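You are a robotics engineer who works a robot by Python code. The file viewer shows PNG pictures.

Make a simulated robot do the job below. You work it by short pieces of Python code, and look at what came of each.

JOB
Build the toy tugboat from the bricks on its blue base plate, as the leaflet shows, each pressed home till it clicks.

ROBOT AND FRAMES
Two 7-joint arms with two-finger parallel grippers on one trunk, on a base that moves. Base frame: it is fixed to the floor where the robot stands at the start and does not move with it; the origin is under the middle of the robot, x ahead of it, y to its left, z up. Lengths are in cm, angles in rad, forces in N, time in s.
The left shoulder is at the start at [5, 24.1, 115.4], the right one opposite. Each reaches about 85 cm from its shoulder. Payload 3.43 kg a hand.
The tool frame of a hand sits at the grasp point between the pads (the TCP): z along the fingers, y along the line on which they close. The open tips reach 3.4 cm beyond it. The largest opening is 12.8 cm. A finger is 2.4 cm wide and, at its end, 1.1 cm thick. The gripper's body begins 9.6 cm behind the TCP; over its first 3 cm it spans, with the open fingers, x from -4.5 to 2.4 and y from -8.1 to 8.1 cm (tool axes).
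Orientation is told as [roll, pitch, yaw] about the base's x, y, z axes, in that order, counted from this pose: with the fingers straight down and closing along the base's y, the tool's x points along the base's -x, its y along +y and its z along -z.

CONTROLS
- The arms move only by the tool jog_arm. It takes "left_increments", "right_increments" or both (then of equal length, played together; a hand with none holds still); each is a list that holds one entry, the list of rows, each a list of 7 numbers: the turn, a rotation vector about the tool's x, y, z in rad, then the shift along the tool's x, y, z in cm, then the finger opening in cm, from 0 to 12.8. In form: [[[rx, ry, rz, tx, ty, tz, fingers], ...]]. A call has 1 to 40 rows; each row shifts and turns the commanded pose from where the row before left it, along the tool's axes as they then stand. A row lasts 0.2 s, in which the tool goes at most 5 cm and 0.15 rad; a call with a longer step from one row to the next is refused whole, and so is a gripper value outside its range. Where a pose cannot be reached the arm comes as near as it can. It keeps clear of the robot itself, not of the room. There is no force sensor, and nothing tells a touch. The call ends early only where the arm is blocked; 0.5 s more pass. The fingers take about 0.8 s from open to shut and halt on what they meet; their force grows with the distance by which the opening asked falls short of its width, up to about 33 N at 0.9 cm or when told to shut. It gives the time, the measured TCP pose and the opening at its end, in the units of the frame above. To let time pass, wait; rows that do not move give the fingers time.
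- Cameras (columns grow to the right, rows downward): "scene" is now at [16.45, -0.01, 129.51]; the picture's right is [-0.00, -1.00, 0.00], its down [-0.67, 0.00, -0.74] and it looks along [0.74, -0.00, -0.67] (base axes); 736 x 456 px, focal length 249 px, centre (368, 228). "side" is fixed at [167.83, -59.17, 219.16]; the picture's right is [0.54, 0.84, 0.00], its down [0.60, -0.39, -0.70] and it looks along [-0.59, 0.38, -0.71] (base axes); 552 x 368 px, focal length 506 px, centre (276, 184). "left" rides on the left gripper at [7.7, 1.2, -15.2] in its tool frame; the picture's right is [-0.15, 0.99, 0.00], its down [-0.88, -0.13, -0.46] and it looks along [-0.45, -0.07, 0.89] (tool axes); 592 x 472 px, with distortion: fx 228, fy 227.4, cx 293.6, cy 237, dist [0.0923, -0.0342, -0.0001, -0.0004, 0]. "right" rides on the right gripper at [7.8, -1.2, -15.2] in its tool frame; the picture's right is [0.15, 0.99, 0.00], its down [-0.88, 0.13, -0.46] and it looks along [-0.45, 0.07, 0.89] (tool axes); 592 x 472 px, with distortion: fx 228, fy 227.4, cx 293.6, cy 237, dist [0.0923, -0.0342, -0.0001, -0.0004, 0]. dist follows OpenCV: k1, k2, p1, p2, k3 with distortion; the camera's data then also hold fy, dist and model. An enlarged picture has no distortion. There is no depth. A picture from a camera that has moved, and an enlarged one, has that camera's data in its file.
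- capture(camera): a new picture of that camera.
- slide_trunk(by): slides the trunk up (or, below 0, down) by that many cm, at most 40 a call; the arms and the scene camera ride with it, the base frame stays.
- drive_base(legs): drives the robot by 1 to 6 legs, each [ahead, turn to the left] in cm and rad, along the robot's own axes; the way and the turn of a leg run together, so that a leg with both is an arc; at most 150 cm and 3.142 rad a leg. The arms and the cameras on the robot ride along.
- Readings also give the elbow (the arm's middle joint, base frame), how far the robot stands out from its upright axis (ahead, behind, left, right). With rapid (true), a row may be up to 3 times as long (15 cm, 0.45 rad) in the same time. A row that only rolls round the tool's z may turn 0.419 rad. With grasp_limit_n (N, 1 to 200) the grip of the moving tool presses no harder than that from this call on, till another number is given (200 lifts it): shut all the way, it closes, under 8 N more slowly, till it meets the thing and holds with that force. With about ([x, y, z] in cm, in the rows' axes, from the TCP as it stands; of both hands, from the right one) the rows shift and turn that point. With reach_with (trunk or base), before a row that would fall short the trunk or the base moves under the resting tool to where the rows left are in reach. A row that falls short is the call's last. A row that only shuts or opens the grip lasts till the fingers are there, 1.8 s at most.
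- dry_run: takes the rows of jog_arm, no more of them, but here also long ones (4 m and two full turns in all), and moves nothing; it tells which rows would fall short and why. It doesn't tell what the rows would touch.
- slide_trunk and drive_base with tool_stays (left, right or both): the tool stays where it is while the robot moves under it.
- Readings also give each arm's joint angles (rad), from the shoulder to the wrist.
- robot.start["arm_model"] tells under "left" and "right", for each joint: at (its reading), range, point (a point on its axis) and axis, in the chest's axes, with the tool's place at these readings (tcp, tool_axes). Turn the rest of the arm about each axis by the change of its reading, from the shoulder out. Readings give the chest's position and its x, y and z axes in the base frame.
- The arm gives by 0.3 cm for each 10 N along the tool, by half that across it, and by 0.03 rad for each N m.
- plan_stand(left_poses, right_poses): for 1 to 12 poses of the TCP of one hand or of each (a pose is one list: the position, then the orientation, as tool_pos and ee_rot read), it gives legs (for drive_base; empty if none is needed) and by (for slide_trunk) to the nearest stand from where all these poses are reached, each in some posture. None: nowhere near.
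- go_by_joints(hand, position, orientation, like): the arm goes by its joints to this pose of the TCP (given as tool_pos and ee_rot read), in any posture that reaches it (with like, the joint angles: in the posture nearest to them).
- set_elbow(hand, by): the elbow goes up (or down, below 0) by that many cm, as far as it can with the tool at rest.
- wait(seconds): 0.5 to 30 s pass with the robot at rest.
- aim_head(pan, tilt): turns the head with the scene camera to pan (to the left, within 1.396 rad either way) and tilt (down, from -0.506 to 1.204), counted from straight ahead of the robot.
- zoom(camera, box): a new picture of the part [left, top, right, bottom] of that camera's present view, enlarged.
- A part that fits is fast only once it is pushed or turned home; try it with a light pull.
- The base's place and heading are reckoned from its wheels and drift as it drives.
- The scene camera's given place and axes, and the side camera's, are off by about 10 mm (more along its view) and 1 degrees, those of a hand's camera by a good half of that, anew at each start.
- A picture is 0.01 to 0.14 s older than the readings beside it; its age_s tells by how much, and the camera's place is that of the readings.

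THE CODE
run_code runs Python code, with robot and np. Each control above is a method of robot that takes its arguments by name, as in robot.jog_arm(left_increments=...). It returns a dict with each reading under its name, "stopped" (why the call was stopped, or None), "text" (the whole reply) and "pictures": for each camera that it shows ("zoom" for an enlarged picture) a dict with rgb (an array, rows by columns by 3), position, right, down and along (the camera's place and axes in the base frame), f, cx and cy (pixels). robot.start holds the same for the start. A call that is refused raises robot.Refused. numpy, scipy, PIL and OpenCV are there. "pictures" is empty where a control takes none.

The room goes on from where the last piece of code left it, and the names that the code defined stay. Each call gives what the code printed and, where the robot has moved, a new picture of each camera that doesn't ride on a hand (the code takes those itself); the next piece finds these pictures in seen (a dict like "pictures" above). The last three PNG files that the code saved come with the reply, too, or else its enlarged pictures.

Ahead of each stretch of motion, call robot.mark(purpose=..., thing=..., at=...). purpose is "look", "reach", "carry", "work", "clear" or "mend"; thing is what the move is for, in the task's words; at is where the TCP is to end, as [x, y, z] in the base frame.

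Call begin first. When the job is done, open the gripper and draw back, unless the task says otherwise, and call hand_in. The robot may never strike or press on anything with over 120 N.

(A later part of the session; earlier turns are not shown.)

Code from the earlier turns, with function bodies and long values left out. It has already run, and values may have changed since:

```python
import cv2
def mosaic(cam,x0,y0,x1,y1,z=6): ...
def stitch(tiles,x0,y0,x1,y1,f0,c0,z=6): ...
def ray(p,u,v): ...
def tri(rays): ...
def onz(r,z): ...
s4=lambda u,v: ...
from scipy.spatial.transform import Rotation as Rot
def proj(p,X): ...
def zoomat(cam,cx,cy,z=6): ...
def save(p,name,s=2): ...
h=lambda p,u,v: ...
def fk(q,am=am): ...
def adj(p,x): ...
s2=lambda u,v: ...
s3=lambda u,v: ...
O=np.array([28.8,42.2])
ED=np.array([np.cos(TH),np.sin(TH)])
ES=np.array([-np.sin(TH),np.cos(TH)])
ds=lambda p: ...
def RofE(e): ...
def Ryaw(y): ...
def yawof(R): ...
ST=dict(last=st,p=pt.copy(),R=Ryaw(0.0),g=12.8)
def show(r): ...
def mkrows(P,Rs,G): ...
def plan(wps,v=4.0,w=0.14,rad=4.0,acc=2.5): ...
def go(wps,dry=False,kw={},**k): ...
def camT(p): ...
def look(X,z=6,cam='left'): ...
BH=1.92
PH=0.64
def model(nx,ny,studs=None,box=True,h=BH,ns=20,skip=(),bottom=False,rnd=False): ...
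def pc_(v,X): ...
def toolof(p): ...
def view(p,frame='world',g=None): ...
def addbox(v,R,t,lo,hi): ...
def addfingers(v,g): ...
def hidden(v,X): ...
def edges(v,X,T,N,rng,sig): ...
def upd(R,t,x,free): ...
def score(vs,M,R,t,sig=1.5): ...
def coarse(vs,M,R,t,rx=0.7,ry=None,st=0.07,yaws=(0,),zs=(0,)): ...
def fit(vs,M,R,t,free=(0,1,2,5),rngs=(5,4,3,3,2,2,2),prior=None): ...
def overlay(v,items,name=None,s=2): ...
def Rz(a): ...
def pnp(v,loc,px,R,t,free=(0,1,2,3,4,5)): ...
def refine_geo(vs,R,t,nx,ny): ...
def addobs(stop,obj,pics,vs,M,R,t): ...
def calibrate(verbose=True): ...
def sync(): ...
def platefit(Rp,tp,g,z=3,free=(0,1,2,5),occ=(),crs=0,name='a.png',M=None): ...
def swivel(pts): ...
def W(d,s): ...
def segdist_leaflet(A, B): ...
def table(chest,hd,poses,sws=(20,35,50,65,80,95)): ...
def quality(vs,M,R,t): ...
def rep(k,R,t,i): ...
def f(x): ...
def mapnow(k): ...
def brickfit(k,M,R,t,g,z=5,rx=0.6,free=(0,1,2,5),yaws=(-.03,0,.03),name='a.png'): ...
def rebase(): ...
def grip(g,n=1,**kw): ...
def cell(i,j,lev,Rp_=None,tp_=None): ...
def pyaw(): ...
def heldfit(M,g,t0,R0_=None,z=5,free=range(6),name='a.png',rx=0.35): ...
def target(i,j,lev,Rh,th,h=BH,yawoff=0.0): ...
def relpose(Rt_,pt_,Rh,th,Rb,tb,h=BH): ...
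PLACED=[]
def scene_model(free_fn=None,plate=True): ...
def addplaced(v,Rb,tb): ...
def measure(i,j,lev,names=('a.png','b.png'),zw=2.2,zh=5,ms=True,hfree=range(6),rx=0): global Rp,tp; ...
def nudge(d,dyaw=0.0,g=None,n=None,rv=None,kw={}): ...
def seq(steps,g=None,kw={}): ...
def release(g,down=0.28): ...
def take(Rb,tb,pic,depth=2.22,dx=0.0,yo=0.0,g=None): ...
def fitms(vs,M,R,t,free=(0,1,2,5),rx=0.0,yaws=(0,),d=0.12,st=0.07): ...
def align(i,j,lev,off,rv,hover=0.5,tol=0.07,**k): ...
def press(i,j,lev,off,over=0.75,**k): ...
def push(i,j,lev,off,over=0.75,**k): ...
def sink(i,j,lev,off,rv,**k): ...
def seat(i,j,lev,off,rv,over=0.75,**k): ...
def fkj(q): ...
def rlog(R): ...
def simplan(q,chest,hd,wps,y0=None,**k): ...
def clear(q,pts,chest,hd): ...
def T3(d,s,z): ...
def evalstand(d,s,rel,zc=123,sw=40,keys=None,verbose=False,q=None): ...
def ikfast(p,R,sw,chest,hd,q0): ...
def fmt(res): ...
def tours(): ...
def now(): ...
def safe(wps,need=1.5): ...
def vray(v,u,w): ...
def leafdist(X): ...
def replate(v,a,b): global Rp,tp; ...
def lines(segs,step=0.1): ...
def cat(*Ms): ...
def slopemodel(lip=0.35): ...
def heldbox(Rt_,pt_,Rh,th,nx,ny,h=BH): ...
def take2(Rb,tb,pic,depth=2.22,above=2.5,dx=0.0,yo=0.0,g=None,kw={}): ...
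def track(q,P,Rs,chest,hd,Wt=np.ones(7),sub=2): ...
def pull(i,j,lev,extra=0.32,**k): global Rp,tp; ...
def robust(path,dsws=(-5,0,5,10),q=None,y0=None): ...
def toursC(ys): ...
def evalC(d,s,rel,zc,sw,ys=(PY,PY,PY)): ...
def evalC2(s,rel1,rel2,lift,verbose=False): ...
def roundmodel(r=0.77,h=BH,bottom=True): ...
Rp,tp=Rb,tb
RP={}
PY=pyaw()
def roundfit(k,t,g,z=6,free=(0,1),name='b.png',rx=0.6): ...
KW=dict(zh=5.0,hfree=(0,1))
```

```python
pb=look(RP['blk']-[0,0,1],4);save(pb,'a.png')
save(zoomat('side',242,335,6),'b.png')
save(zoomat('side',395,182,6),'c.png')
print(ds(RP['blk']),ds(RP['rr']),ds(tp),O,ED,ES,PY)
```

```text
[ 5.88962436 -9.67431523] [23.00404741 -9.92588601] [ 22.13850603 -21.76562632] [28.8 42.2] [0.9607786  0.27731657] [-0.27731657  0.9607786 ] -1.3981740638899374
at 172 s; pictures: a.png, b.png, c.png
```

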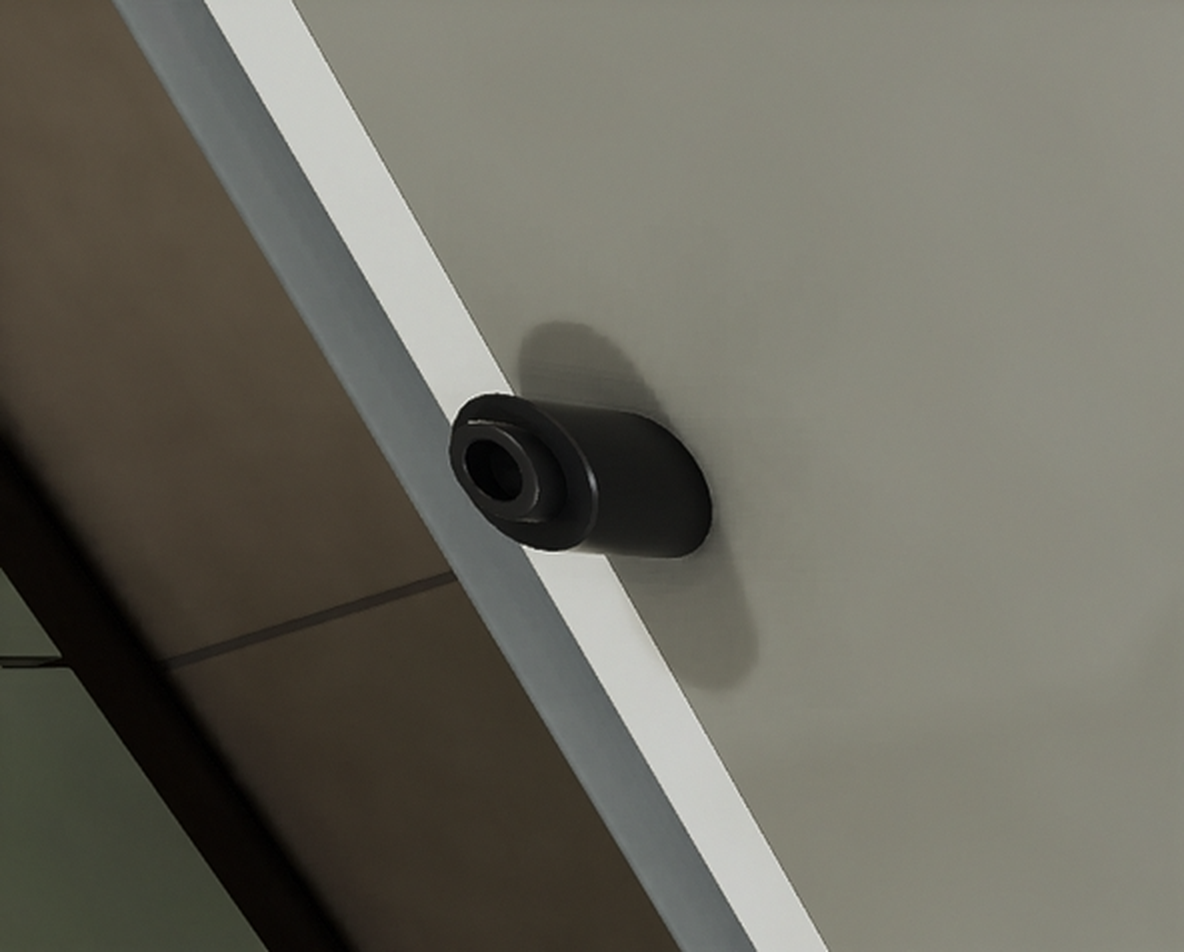

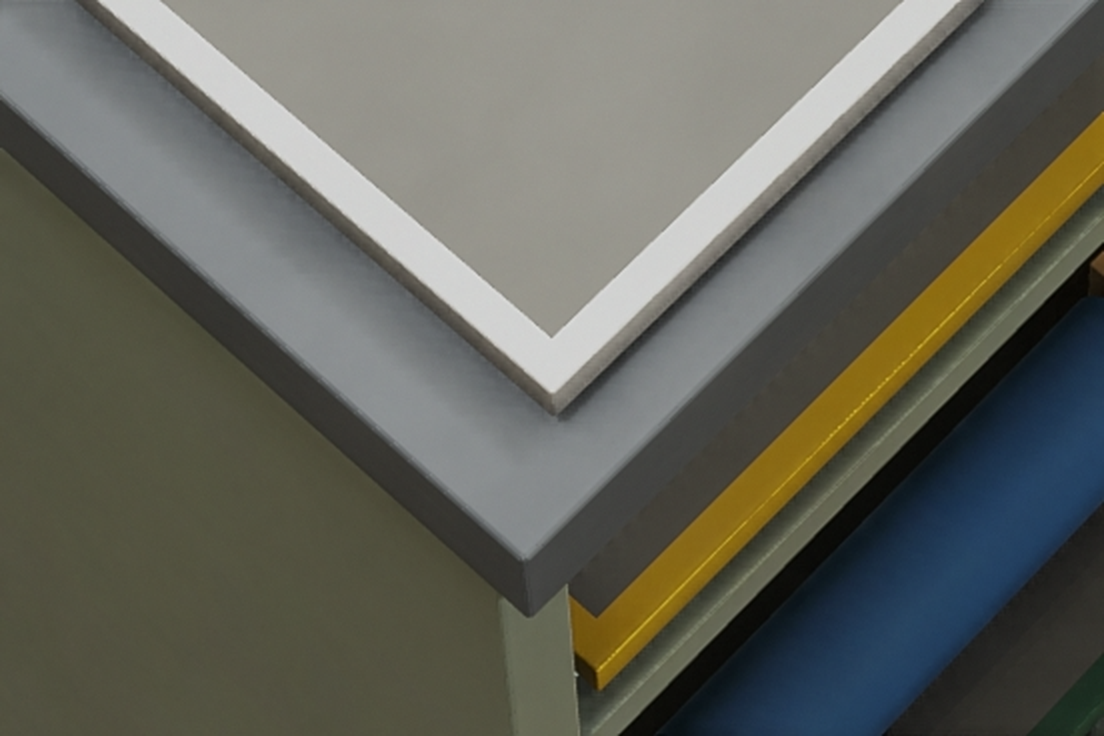

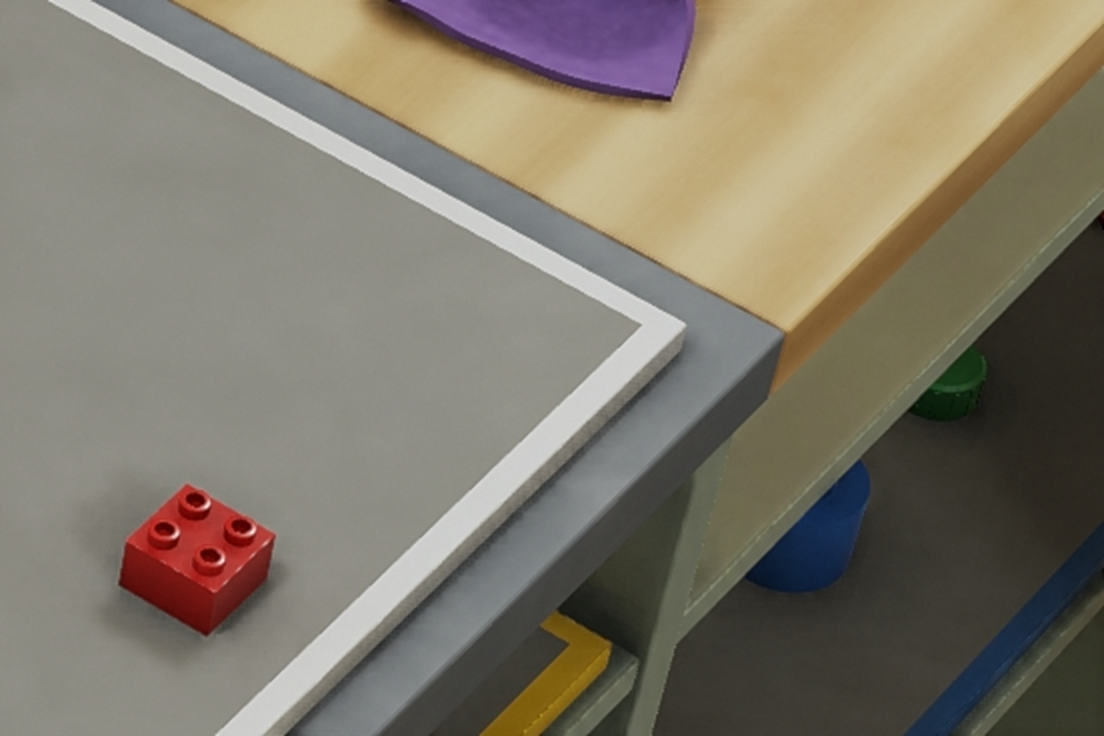

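```python
release(3.4,0.28)
tp=np.array([56.1,27.68,89.72])
MYT=roundmodel(0.76,bottom=False)
PLACED.append(('yel',3,2,5*BH,1,1,MYT,0,BH))
w=[(ST['p']+[0,0,3.6],ST['yaw'],3.4)]
if safe(w): go(w)
p=look(tp+[0,0,6],2.6);v=view(p);addfingers(v,3.5);addplaced(v,Rp,tp)
Rb,tb,ip=fitms([v],scene_model(),Rp,tp,rx=0.4,free=range(6));print(tb.round(3),Rot.from_matrix(Rb).as_euler('xyz').round(3),ip)
overlay(v,[(scene_model(),Rb,tb)],'a.png');save(p,'b.png')
```

```text
t 173.0 pos [57.23, 25.49, 101.62] rot [0.003, -0.004, -1.396] g 3.43 elb [31.22, 26.08, 140.67] q [0.66, 2.391, -1.218, 2.042, 2.039, -1.014, -1.307] chest [17.65, -19.34, 122.86] base [17.48, -19.37, -0.447] stop None
sim: reach err 0.0 clear [17.7 10.6  9.6  4.5] q [ 0.67  2.44 -1.14  2.03  2.1  -1.11 -1.34] elbow [ 29.8  25.3 141. ] sw 52
t 174.1 pos [57.4, 25.46, 105.23] rot [0.003, -0.004, -1.396] g 3.43 elb [29.17, 25.63, 140.6] q [0.703, 2.436, -1.143, 2.025, 2.082, -1.136, -1.326] chest [17.64, -19.33, 122.83] base [17.48, -19.37, -0.447] stop None
   err [0.15 0.04 0.19] rows 3
[56.131 27.624 89.794] [-0.004 -0.003  1.748] {'n': 1879, 'med': 0.25, 'E': [(array([  24,   25,   26, ..., 5099, 5100, 5101], shape=(1899,)), array([[372.3990983 , 328.44757609],
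       [368.04928154, 329.66539672],
       [365.42302939, 333.20597476],
       ...,
       [337.98565065, 297.46393029],
       [335.70339614, 297.46581706],
       [333.44323042, 297.44698201]], shape=(1899, 2)), array([[-0.13801721, -0.99042983],
       [-0.58567998, -0.81054239],
       [-0.90889926, -0.41701575],
       ...,
       [ 0.15851356, -0.9873568 ],
       [ 0.05848975, -0.99828801],
       [-0.04178764, -0.99912651]], shape=(1899, 2)), array([1., 1., 1., ..., 1., 1., 1.], shape=(1899,)))], 'q': np.float64(0.65)}
at 174 s; pictures: scene, side, a.png, b.png
```

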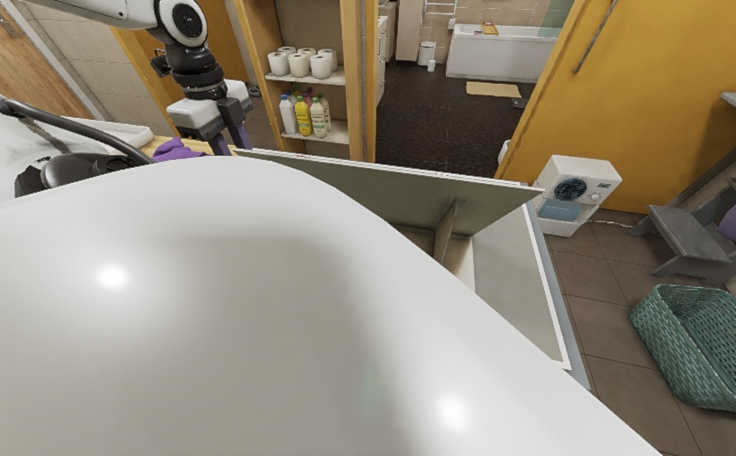

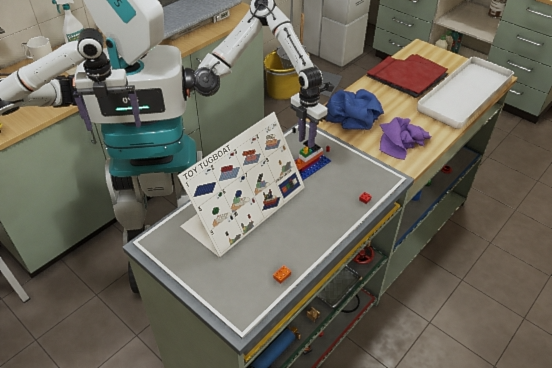

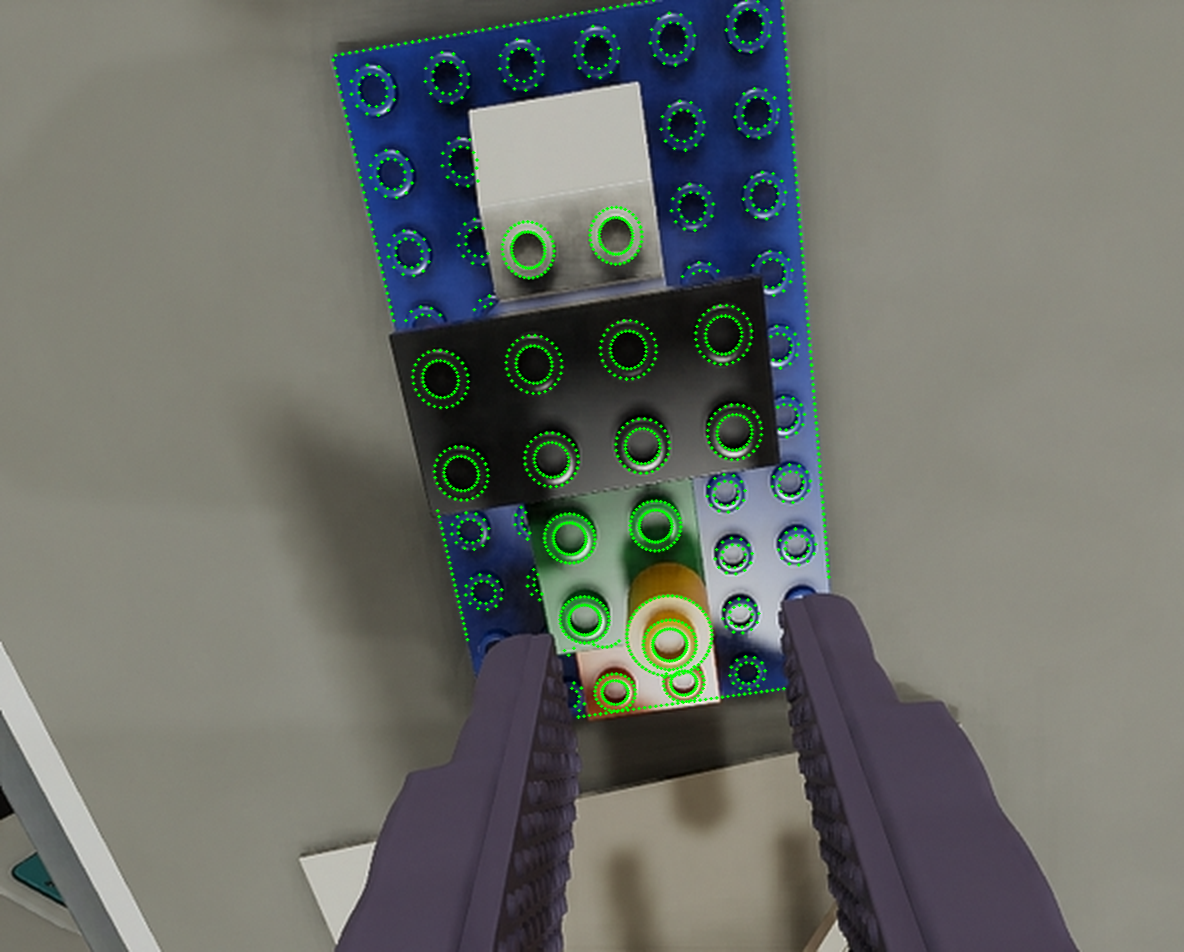

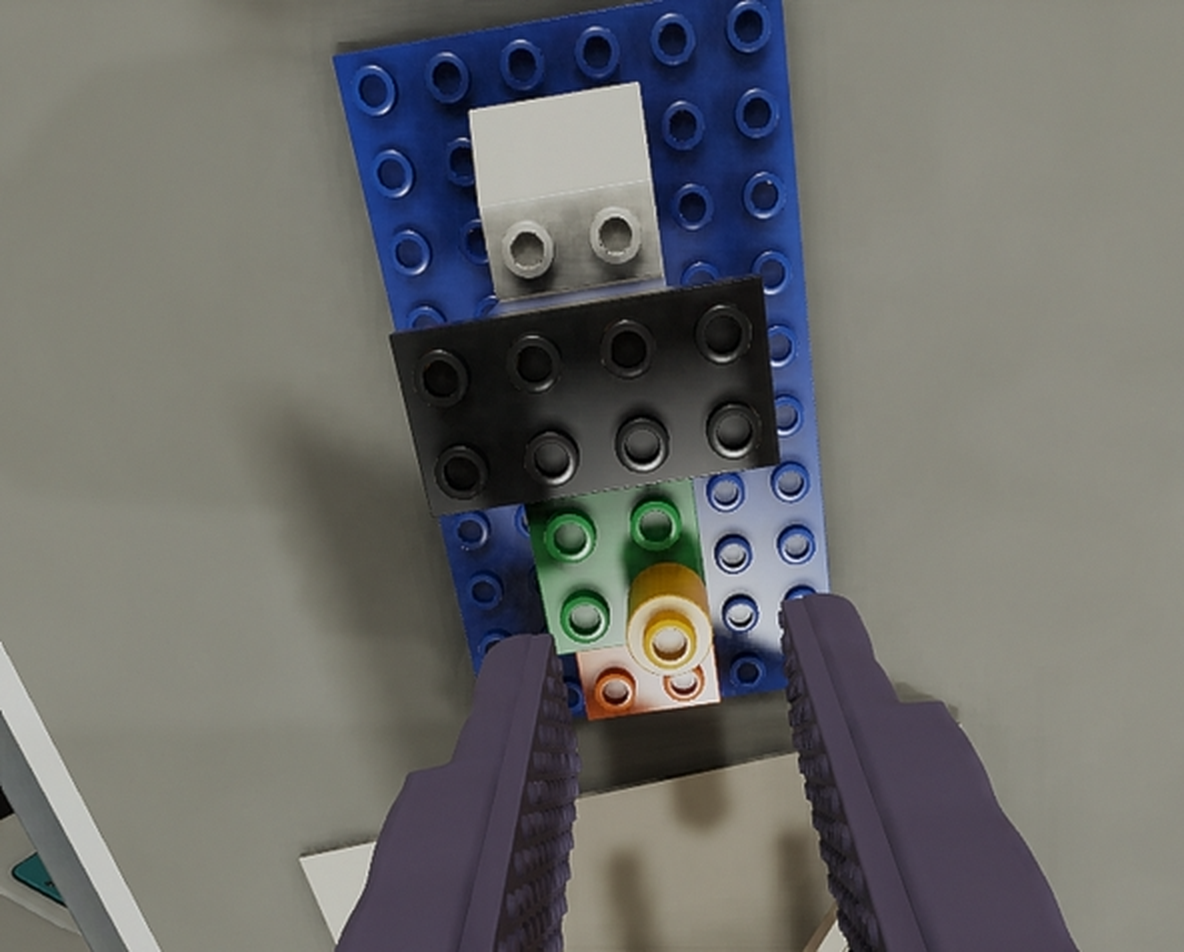

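```python
Rp=Rz(np.arctan2(Rb[1,0],Rb[0,0]));tp=tb.copy()
save(zoomat('side',240,228,7),'a.png')
save(zoomat('side',280,195,7),'b.png')
save(zoomat('side',243,185,3),'c.png')
```

```text
at 174 s; pictures: a.png, b.png, c.png
```

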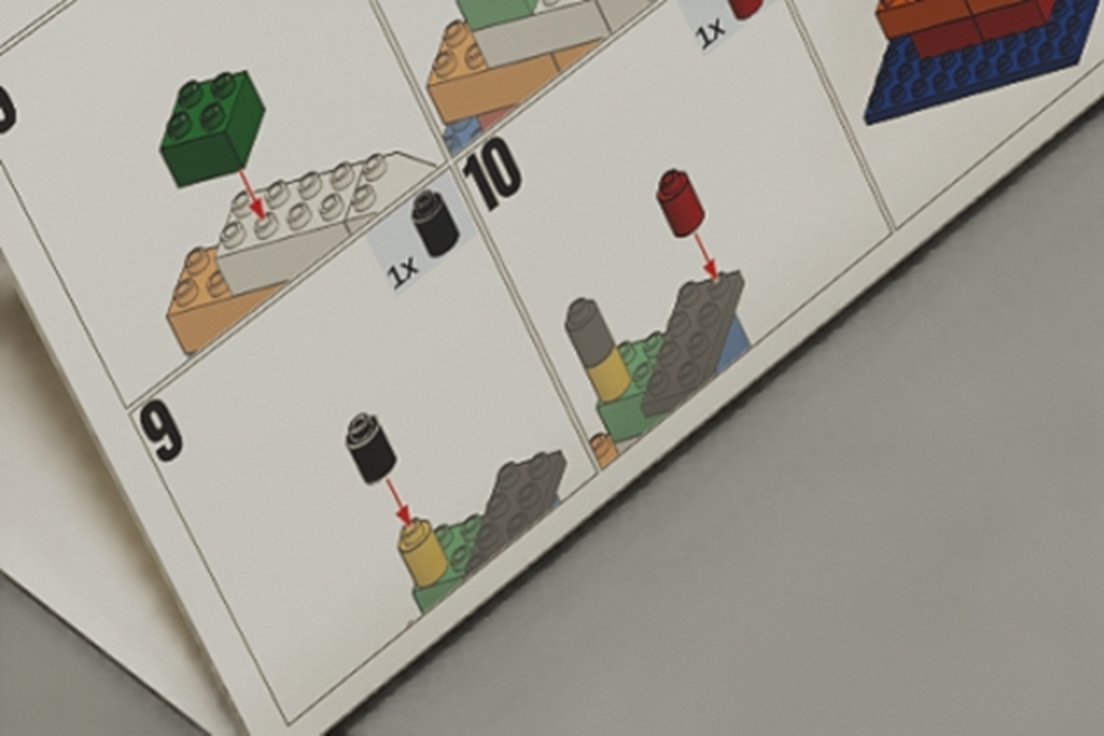

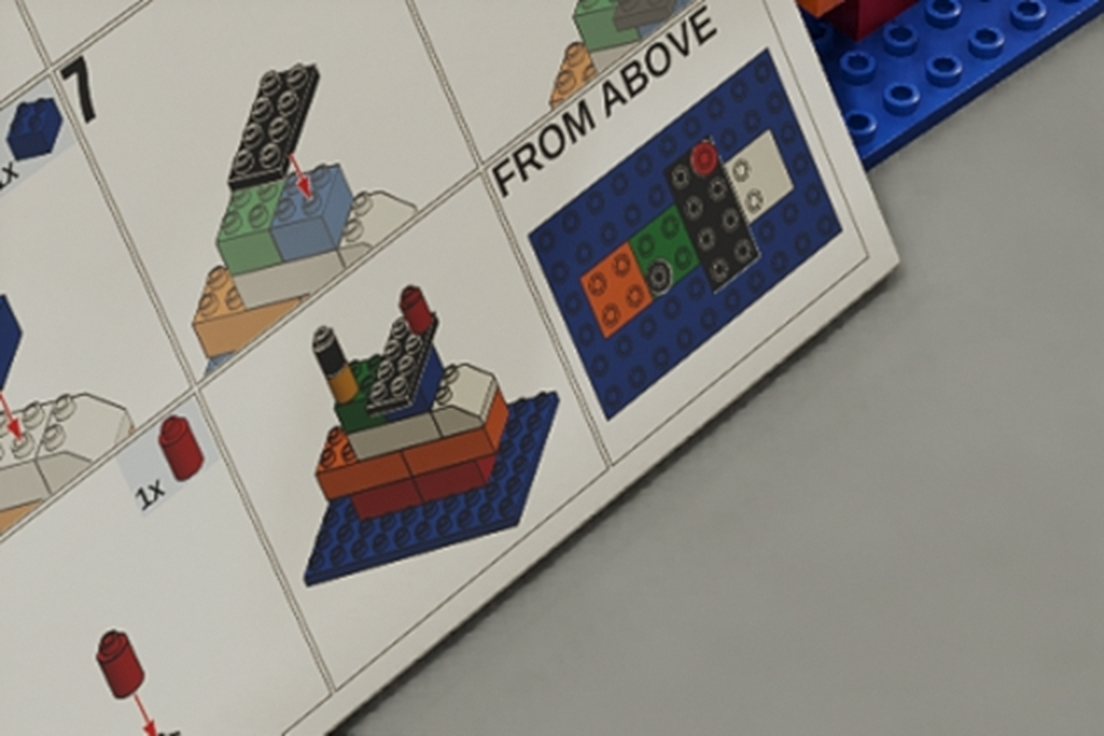

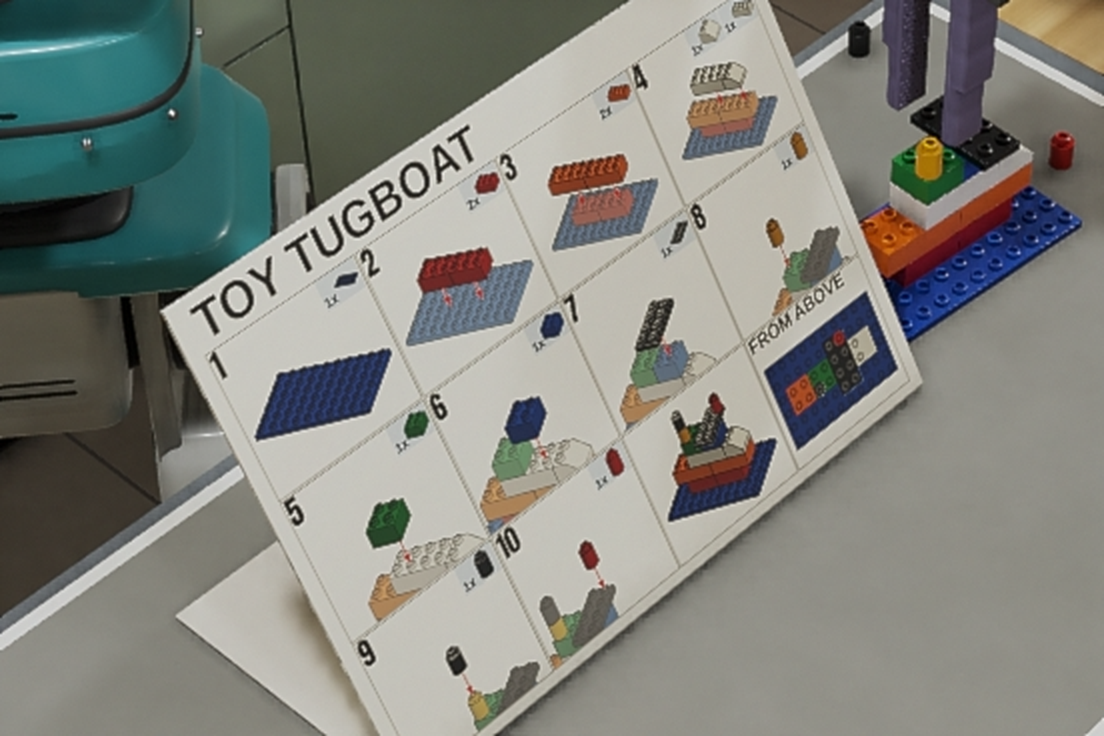

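```python
r=ST['last'];print(r['text'][-1800:])
b=np.array(r['robot x, y, heading'][:2])
for a in (0,0.19,0.38):
    out=[]
    for k in ('right_tool_pos','right_elbow','left_tool_pos','left_elbow'):
        p=np.array(r[k]);q=np.r_[b+(Rz(a)@np.r_[p[:2]-b,0])[:2],p[2]];out.append((k,ds(q).round(1),round(q[2],1),float(leafdist(q)[0].round(1))))
    print(a,out)
```

```text
time_s: 174.1
left_tool_pos: [57.4, 25.46, 105.23]
left_ee_rot: [0.003, -0.004, -1.396]
left_grip_width: 3.43
left_joint angles: [0.703, 2.436, -1.143, 2.025, 2.082, -1.136, -1.326]
left_elbow: [29.17, 25.63, 140.6]
right_tool_pos: [43.55, -35.48, 129.42]
right_ee_rot: [0.003, 0.0, -0.457]
right_grip_width: 12.81
right_joint angles: [2.107, 0.246, -1.152, 1.637, -0.951, 2.011, -1.485]
right_elbow: [32.48, -59.63, 139.26]
left joints allow a turn about the tool's z of: [1.745, -4.538]
trunk travel left (down, up): [-39.9, 0.2]
robot x, y, heading: [17.48, -19.37, -0.447]
stands out: [37.3, 28.0, 66.8, 36.3]
chest position: [17.64, -19.33, 122.83]
chest axes: [[0.9009, -0.4341, 0.0001], [0.4341, 0.9009, -0.0001], [0.0, 0.0001, 1.0]]
head pan, tilt: [0.951, 0.85]
0 [('right_tool_pos', array([ -7.4, -78.7]), np.float64(129.4), 25.3), ('right_elbow', array([-24.7, -98.9]), np.float64(139.3), 51.2), ('left_tool_pos', array([ 22.8, -24. ]), np.float64(105.2), 7.3), ('left_elbow', array([ -4.2, -16. ]), np.float64(140.6), 33.7)]
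0.19 [('right_tool_pos', array([ -3.5, -74.4]), np.float64(129.4), 21.7), ('right_elbow', array([-16.7, -97.5]), np.float64(139.3), 44.8), ('left_tool_pos', array([ 15.9, -15. ]), np.float64(105.2), 16.2), ('left_elbow', array([-12.2, -12.3]), np.float64(140.6), 40.1)]
0.38 [('right_tool_pos', array([ -0.4, -69.5]), np.float64(129.4), 19.3), ('right_elbow', array([ -9. , -94.6]), np.float64(139.3), 38.4), ('left_tool_pos', array([ 7.3, -7.5]), np.float64(105.2), 25.7), ('left_elbow', array([-20.8, -10.1]), np.float64(140.6), 47.0)]
at 174 s; pictures: none, as the robot has not moved
```

```python
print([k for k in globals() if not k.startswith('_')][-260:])
print(robot.start['stands out'] if 'stands out' in robot.start else robot.start.keys())
save(zoomat('side',140,215,3),'a.png')
pr=robot.capture(camera='right')['pictures']['right'];save(pr,'b.png')
save(robot.capture(camera='left')['pictures']['left'],'c.png')
```

```text
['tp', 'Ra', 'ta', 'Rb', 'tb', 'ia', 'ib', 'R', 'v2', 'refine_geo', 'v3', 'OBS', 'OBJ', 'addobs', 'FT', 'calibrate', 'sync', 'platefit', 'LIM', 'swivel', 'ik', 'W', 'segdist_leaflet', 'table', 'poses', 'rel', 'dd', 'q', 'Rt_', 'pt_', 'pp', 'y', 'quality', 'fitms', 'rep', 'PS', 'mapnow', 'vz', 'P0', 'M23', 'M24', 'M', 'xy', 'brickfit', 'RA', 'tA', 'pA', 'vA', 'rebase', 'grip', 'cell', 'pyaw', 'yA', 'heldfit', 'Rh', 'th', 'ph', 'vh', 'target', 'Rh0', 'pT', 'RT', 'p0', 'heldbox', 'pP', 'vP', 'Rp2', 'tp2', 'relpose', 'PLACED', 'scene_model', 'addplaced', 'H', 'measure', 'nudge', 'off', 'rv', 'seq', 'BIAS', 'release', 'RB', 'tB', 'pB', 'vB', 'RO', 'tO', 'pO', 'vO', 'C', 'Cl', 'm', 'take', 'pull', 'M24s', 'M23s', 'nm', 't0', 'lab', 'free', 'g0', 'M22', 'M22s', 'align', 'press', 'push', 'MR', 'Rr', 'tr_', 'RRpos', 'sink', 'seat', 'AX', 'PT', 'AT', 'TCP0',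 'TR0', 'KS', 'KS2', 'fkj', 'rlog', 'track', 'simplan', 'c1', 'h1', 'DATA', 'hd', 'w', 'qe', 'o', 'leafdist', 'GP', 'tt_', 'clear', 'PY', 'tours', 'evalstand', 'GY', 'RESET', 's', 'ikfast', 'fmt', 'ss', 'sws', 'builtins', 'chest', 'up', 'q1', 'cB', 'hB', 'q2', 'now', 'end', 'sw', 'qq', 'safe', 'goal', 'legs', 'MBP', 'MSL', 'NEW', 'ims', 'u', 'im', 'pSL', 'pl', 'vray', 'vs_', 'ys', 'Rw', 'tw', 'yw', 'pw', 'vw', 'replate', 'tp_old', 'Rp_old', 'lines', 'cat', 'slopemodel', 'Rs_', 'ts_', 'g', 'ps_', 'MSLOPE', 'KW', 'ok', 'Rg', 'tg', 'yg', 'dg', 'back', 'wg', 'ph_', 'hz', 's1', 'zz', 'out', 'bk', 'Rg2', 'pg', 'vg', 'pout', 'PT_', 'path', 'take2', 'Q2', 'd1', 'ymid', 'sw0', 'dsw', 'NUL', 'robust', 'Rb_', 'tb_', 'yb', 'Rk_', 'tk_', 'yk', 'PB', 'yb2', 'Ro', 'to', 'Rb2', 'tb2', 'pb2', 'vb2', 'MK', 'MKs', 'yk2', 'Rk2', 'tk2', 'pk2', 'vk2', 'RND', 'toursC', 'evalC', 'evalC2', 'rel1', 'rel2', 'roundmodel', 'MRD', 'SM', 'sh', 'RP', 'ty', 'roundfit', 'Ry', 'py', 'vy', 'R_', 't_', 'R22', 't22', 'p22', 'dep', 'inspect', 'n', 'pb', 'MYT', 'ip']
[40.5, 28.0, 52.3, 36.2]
at 174 s; pictures: a.png, b.png, c.png
```

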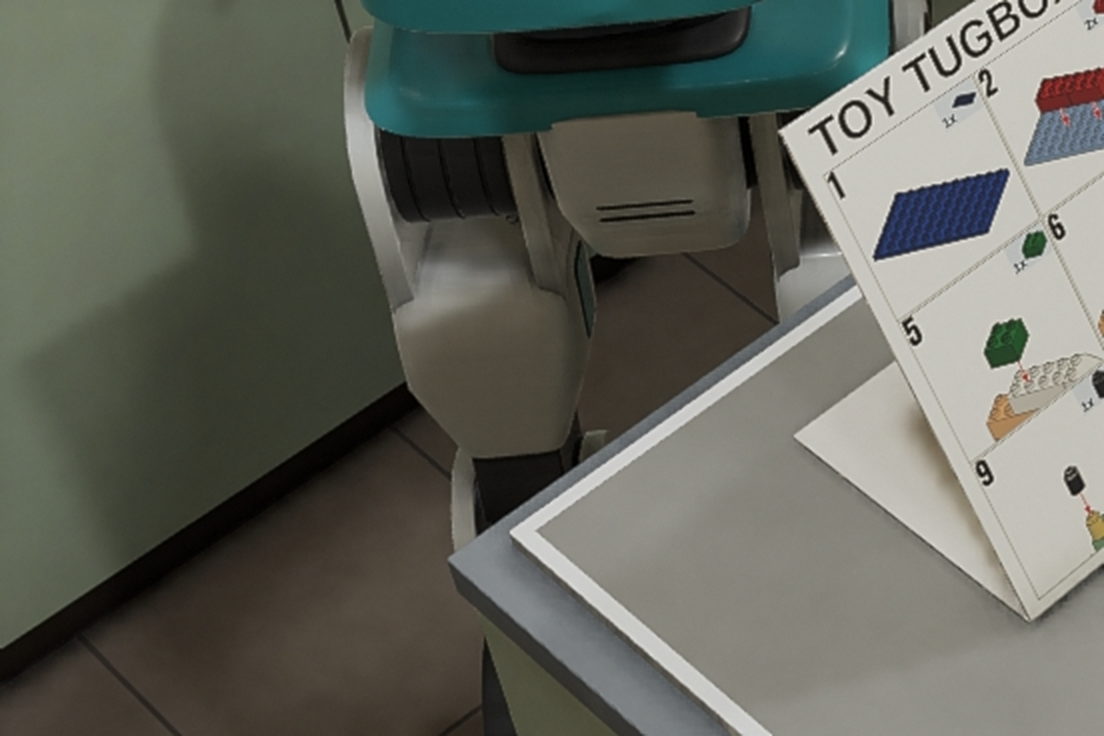

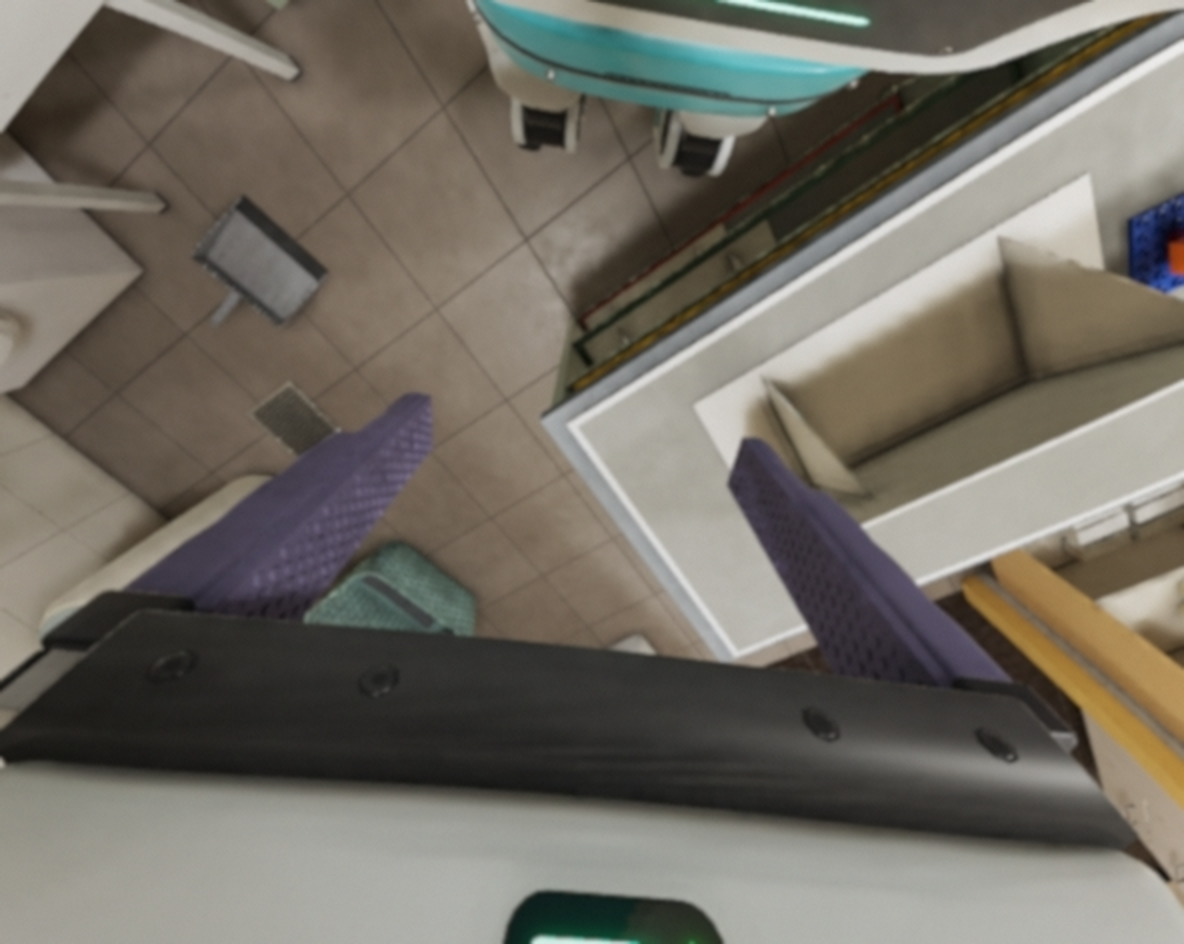

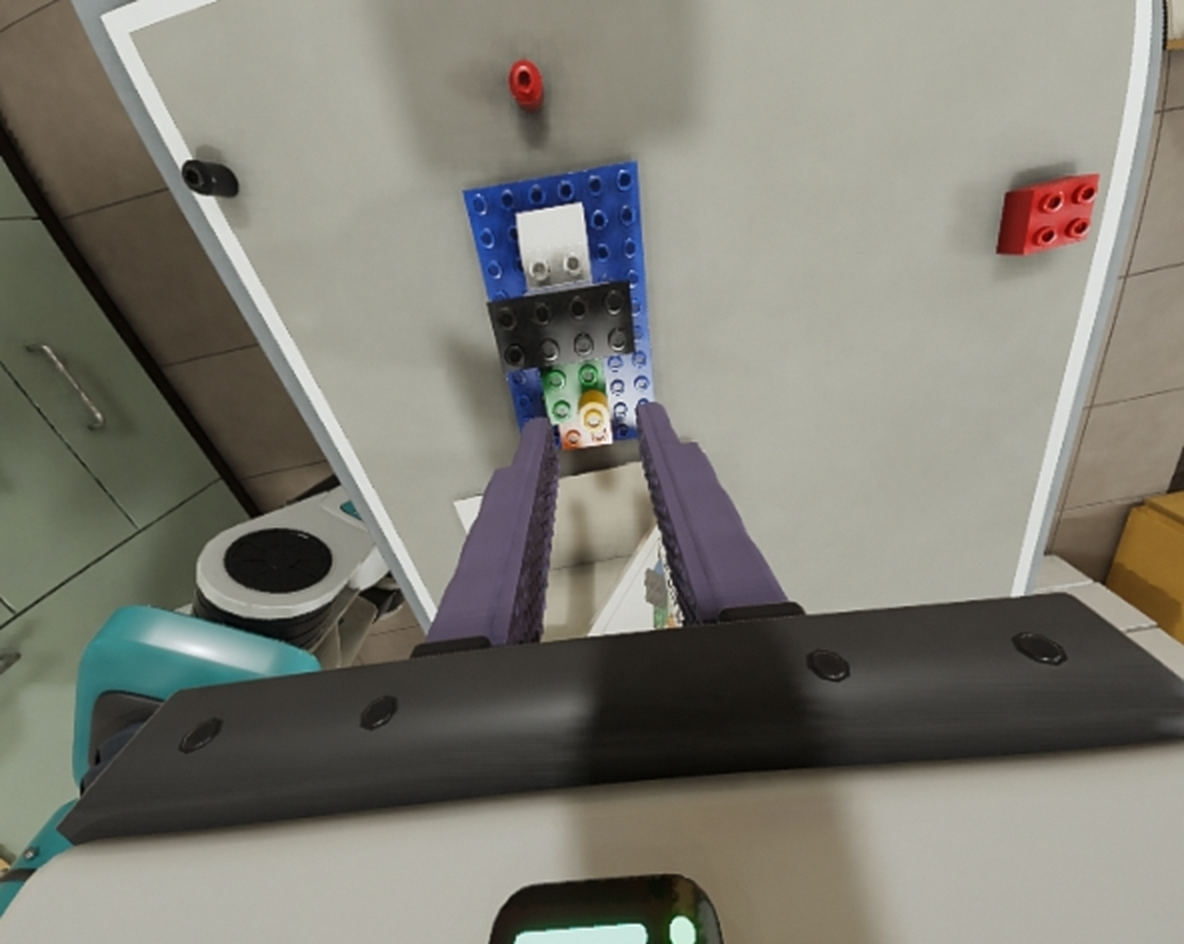

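```python
def ray0(p,u,v_):
    K=np.array([[p['f'],0,p['cx']],[0,p.get('fy',p['f']),p['cy']],[0,0,1.]])
    x,y=cv2.undistortPoints(np.array([[[u,v_]]],float),K,np.array(p['dist'],float))[0,0]
    d=np.array(p['right'])*x+np.array(p['down'])*y+np.array(p['along']);return np.array(p['position']),d
hd=r['robot x, y, heading'][2]
for nm,(u,v_) in dict(Lout=(722,172),Lin=(660,160),Rin=(575,152),Rout=(515,140),shelf=(680,262),shelf2=(585,318)).items():
    c,d=ray0(pr,u/2,v_/2)
    for z in (5,15,25):
        X=c+d*(z-c[2])/d[2];loc=(Rz(-hd)@np.r_[X[:2]-b,0])[:2]
        print(nm,z,'loc',loc.round(1),'d now',ds(X)[0].round(1),'d after',[ds(np.r_[b+(Rz(hd+a)@np.r_[loc,0])[:2],0])[0].round(1) for a in (0.1,0.2,0.38)])
```

```text
Lout 5 loc [ 4.8 28.1] d now -5.7 d after [np.float64(-7.6), np.float64(-9.7), np.float64(-13.9)]
Lout 15 loc [ 6.1 25.8] d now -6.3 d after [np.float64(-7.9), np.float64(-9.7), np.float64(-13.5)]
Lout 25 loc [ 7.4 23.4] d now -6.9 d after [np.float64(-8.2), np.float64(-9.8), np.float64(-13.0)]
Lin 5 loc [ 4.4 12.2] d now -16.6 d after [np.float64(-17.2), np.float64(-18.0), np.float64(-19.7)]
Lin 15 loc [ 5.7 11. ] d now -16.4 d after [np.float64(-16.9), np.float64(-17.5), np.float64(-18.8)]
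Lin 25 loc [7.  9.9] d now -16.2 d after [np.float64(-16.5), np.float64(-16.9), np.float64(-18.0)]
Rin 5 loc [ 5.6 -8.8] d now -29.6 d after [np.float64(-28.6), np.float64(-27.5), np.float64(-25.7)]
Rin 15 loc [ 6.9 -8.5] d now -28.5 d after [np.float64(-27.4), np.float64(-26.3), np.float64(-24.4)]
Rin 25 loc [ 8.1 -8.2] d now -27.3 d after [np.float64(-26.2), np.float64(-25.1), np.float64(-23.1)]
Rout 5 loc [  5.4 -23.5] d now -39.5 d after [np.float64(-37.4), np.float64(-35.1), np.float64(-30.9)]
Rout 15 loc [  6.7 -22.1] d now -37.7 d after [np.float64(-35.5), np.float64(-33.3), np.float64(-29.2)]
Rout 25 loc [  7.9 -20.7] d now -35.8 d after [np.float64(-33.7), np.float64(-31.6), np.float64(-27.6)]
shelf 5 loc [25.5 22.5] d now 6.1 d after [np.float64(5.9), np.float64(5.4), np.float64(3.7)]
shelf 15 loc [25.3 20.6] d now 4.6 d after [np.float64(4.6), np.float64(4.3), np.float64(2.9)]
shelf 25 loc [25.1 18.7] d now 3.2 d after [np.float64(3.3), np.float64(3.1), np.float64(2.0)]
shelf2 5 loc [43.2 -1.3] d now 3.4 d after [np.float64(6.2), np.float64(8.7), np.float64(12.2)]
shelf2 15 loc [41.7 -1.5] d now 2.2 d after [np.float64(4.9), np.float64(7.3), np.float64(10.7)]
shelf2 25 loc [40.2 -1.7] d now 1.0 d after [np.float64(3.6), np.float64(5.9), np.float64(9.3)]
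at 174 s; pictures: none, as the robot has not moved
```

```python
robot.mark(purpose='reach',thing='black round brick',at=[float(RP['blk'][0]),float(RP['blk'][1]),93.2])
r=robot.drive_base(legs=[[0,0.38]]);ST['last']=r;show(r)
Rt_,pt_=sync();ST.update(p=pt_.copy(),R=Ryaw(yawof(Rt_)),yaw=yawof(Rt_));print(ST['yaw'])
save(robot.capture(camera='left')['pictures']['left'],'a.png')
Rk,tk,pk,vk=roundfit('blk',RP['blk'],3.5,rx=1.0)
```

```text
t 175.8 pos [37.84, 36.76, 105.08] rot [0.004, -0.004, -1.015] g 3.43 elb [12.06, 26.54, 140.44] q [0.703, 2.435, -1.143, 2.025, 2.082, -1.134, -1.326] chest [17.66, -19.36, 122.83] base [17.47, -19.21, -0.073] stop None
tool by cam [ 38.006  36.887 105.107] read [37.84, 36.76, 105.08] cmd [ 57.254  25.419 105.04 ]
-1.0156235452003788
blk [37.247 34.336 90.99 ] [ 0.      0.     -1.0156] n 168 med 0.51 q 0.53
at 176 s; pictures: scene, side, a.png, b.png
```

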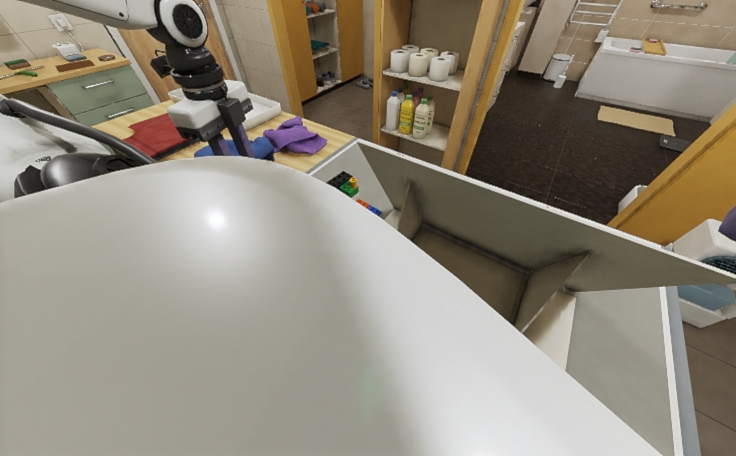

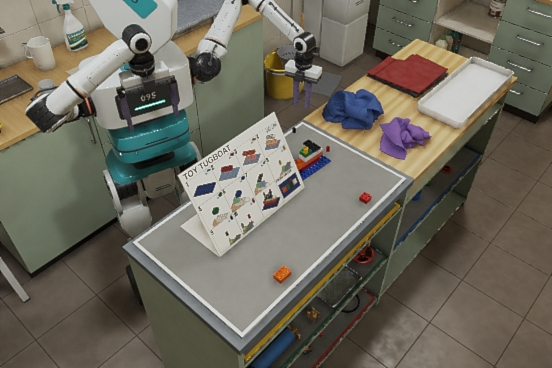

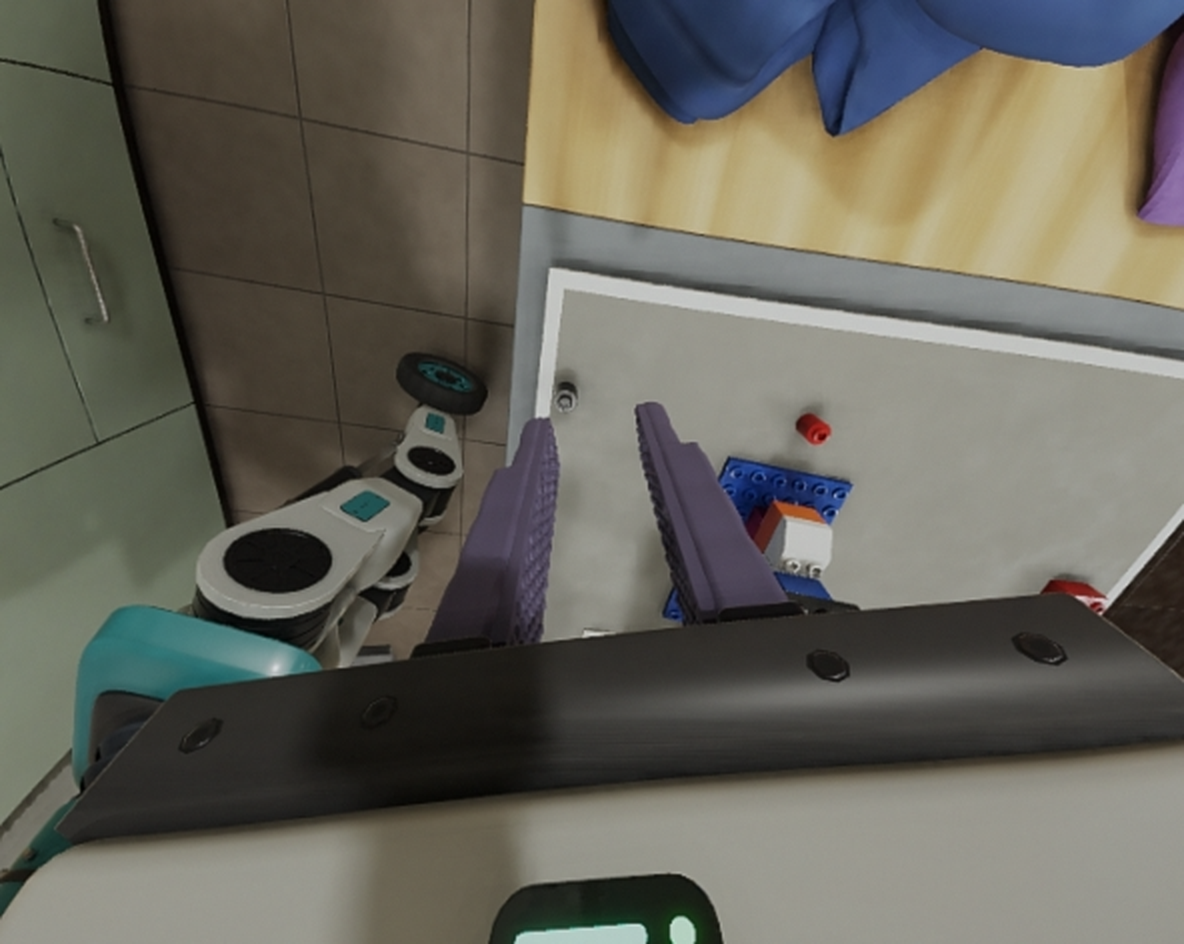

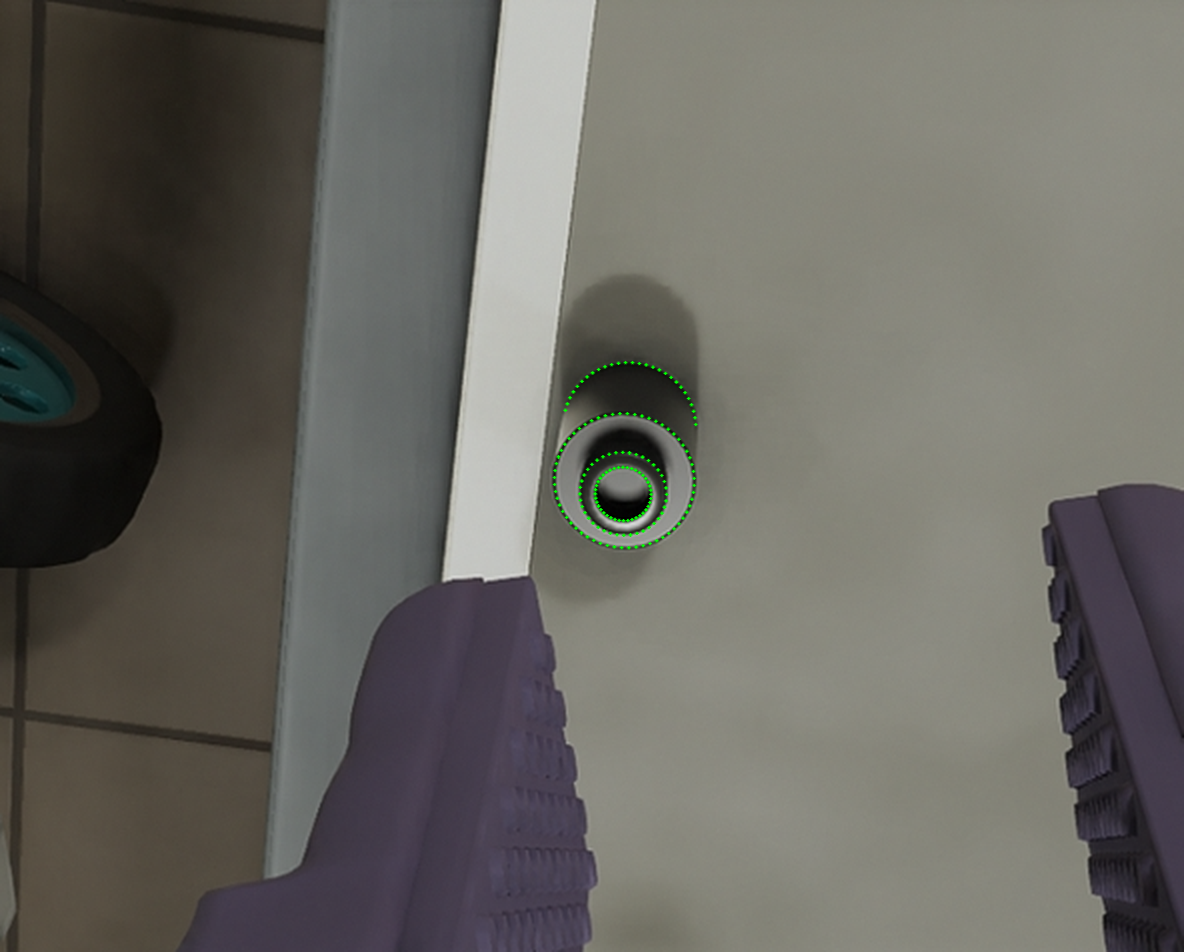

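```python
RP['blk']=tk.copy()
yk=ST['yaw']-0.03
hov=np.r_[tk[:2],95.9];gr=np.r_[tk[:2],93.2]
pT=cell(3,2,6*BH)+[0,0,2.2]
pR=cell(6,4,5*BH+PH)+[0,0,2.2]
rrp=RP['rr']
path=[(hov,yk),(gr,yk),(gr+[0,0,6],yk),(0.5*(gr+pT)*[1,1,0]+[0,0,105.5],0.5*(yk+pyaw())),(pT+[0,0,2],pyaw()),(pT,pyaw()),(pT+[0,0,3.5],pyaw()),(np.r_[rrp[:2],105],pyaw()),(np.r_[rrp[:2],93.2],pyaw()),(np.r_[rrp[:2],104],pyaw()),(pR+[0,0,2],pyaw()),(pR,pyaw())]
robust(path);print(pT,pR)
w=[(hov,yk,3.4)]
if safe(w): go(w)
Rk,tk,pk,vk=roundfit('blk',tk,3.5,rx=0.5)
```

```text
dsw -5 err 0.0 [22.1 11.8 10.8  5. ] end sw 59 min q2 1.89
  dsw 0 err 0.0 [21.6 11.6 10.8  5. ] end sw 68 min q2 1.83
  dsw 5 err 0.0 [17.9  9.7 10.8  5. ] end sw 114 min q2 1.18
  dsw 10 err 0.0 [19.4 10.7 10.8  5. ] end sw 78 min q2 1.50
[ 57.34046075  25.40267446 103.51388967] [ 53.34590089  29.56482433 102.23388967]
sim: reach err 0.0 clear [24.2 18.  17.  18.4] q [ 0.65  2.31 -1.34  2.14  1.87 -0.86 -1.19] elbow [ 14.7  29.2 138.7] sw 47
t 177.2 pos [37.25, 34.34, 95.97] rot [0.006, -0.007, -1.043] g 3.43 elb [14.39, 29.33, 138.76] q [0.663, 2.314, -1.346, 2.142, 1.864, -0.859, -1.183] chest [17.64, -19.35, 122.83] base [17.47, -19.21, -0.071] stop None
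   err [0.   0.   0.07] rows 5
blk [37.137 34.326 90.99 ] [ 0.      0.     -1.0593] n 168 med 0.62 q 0.47
at 177 s; pictures: scene, side, b.png
```

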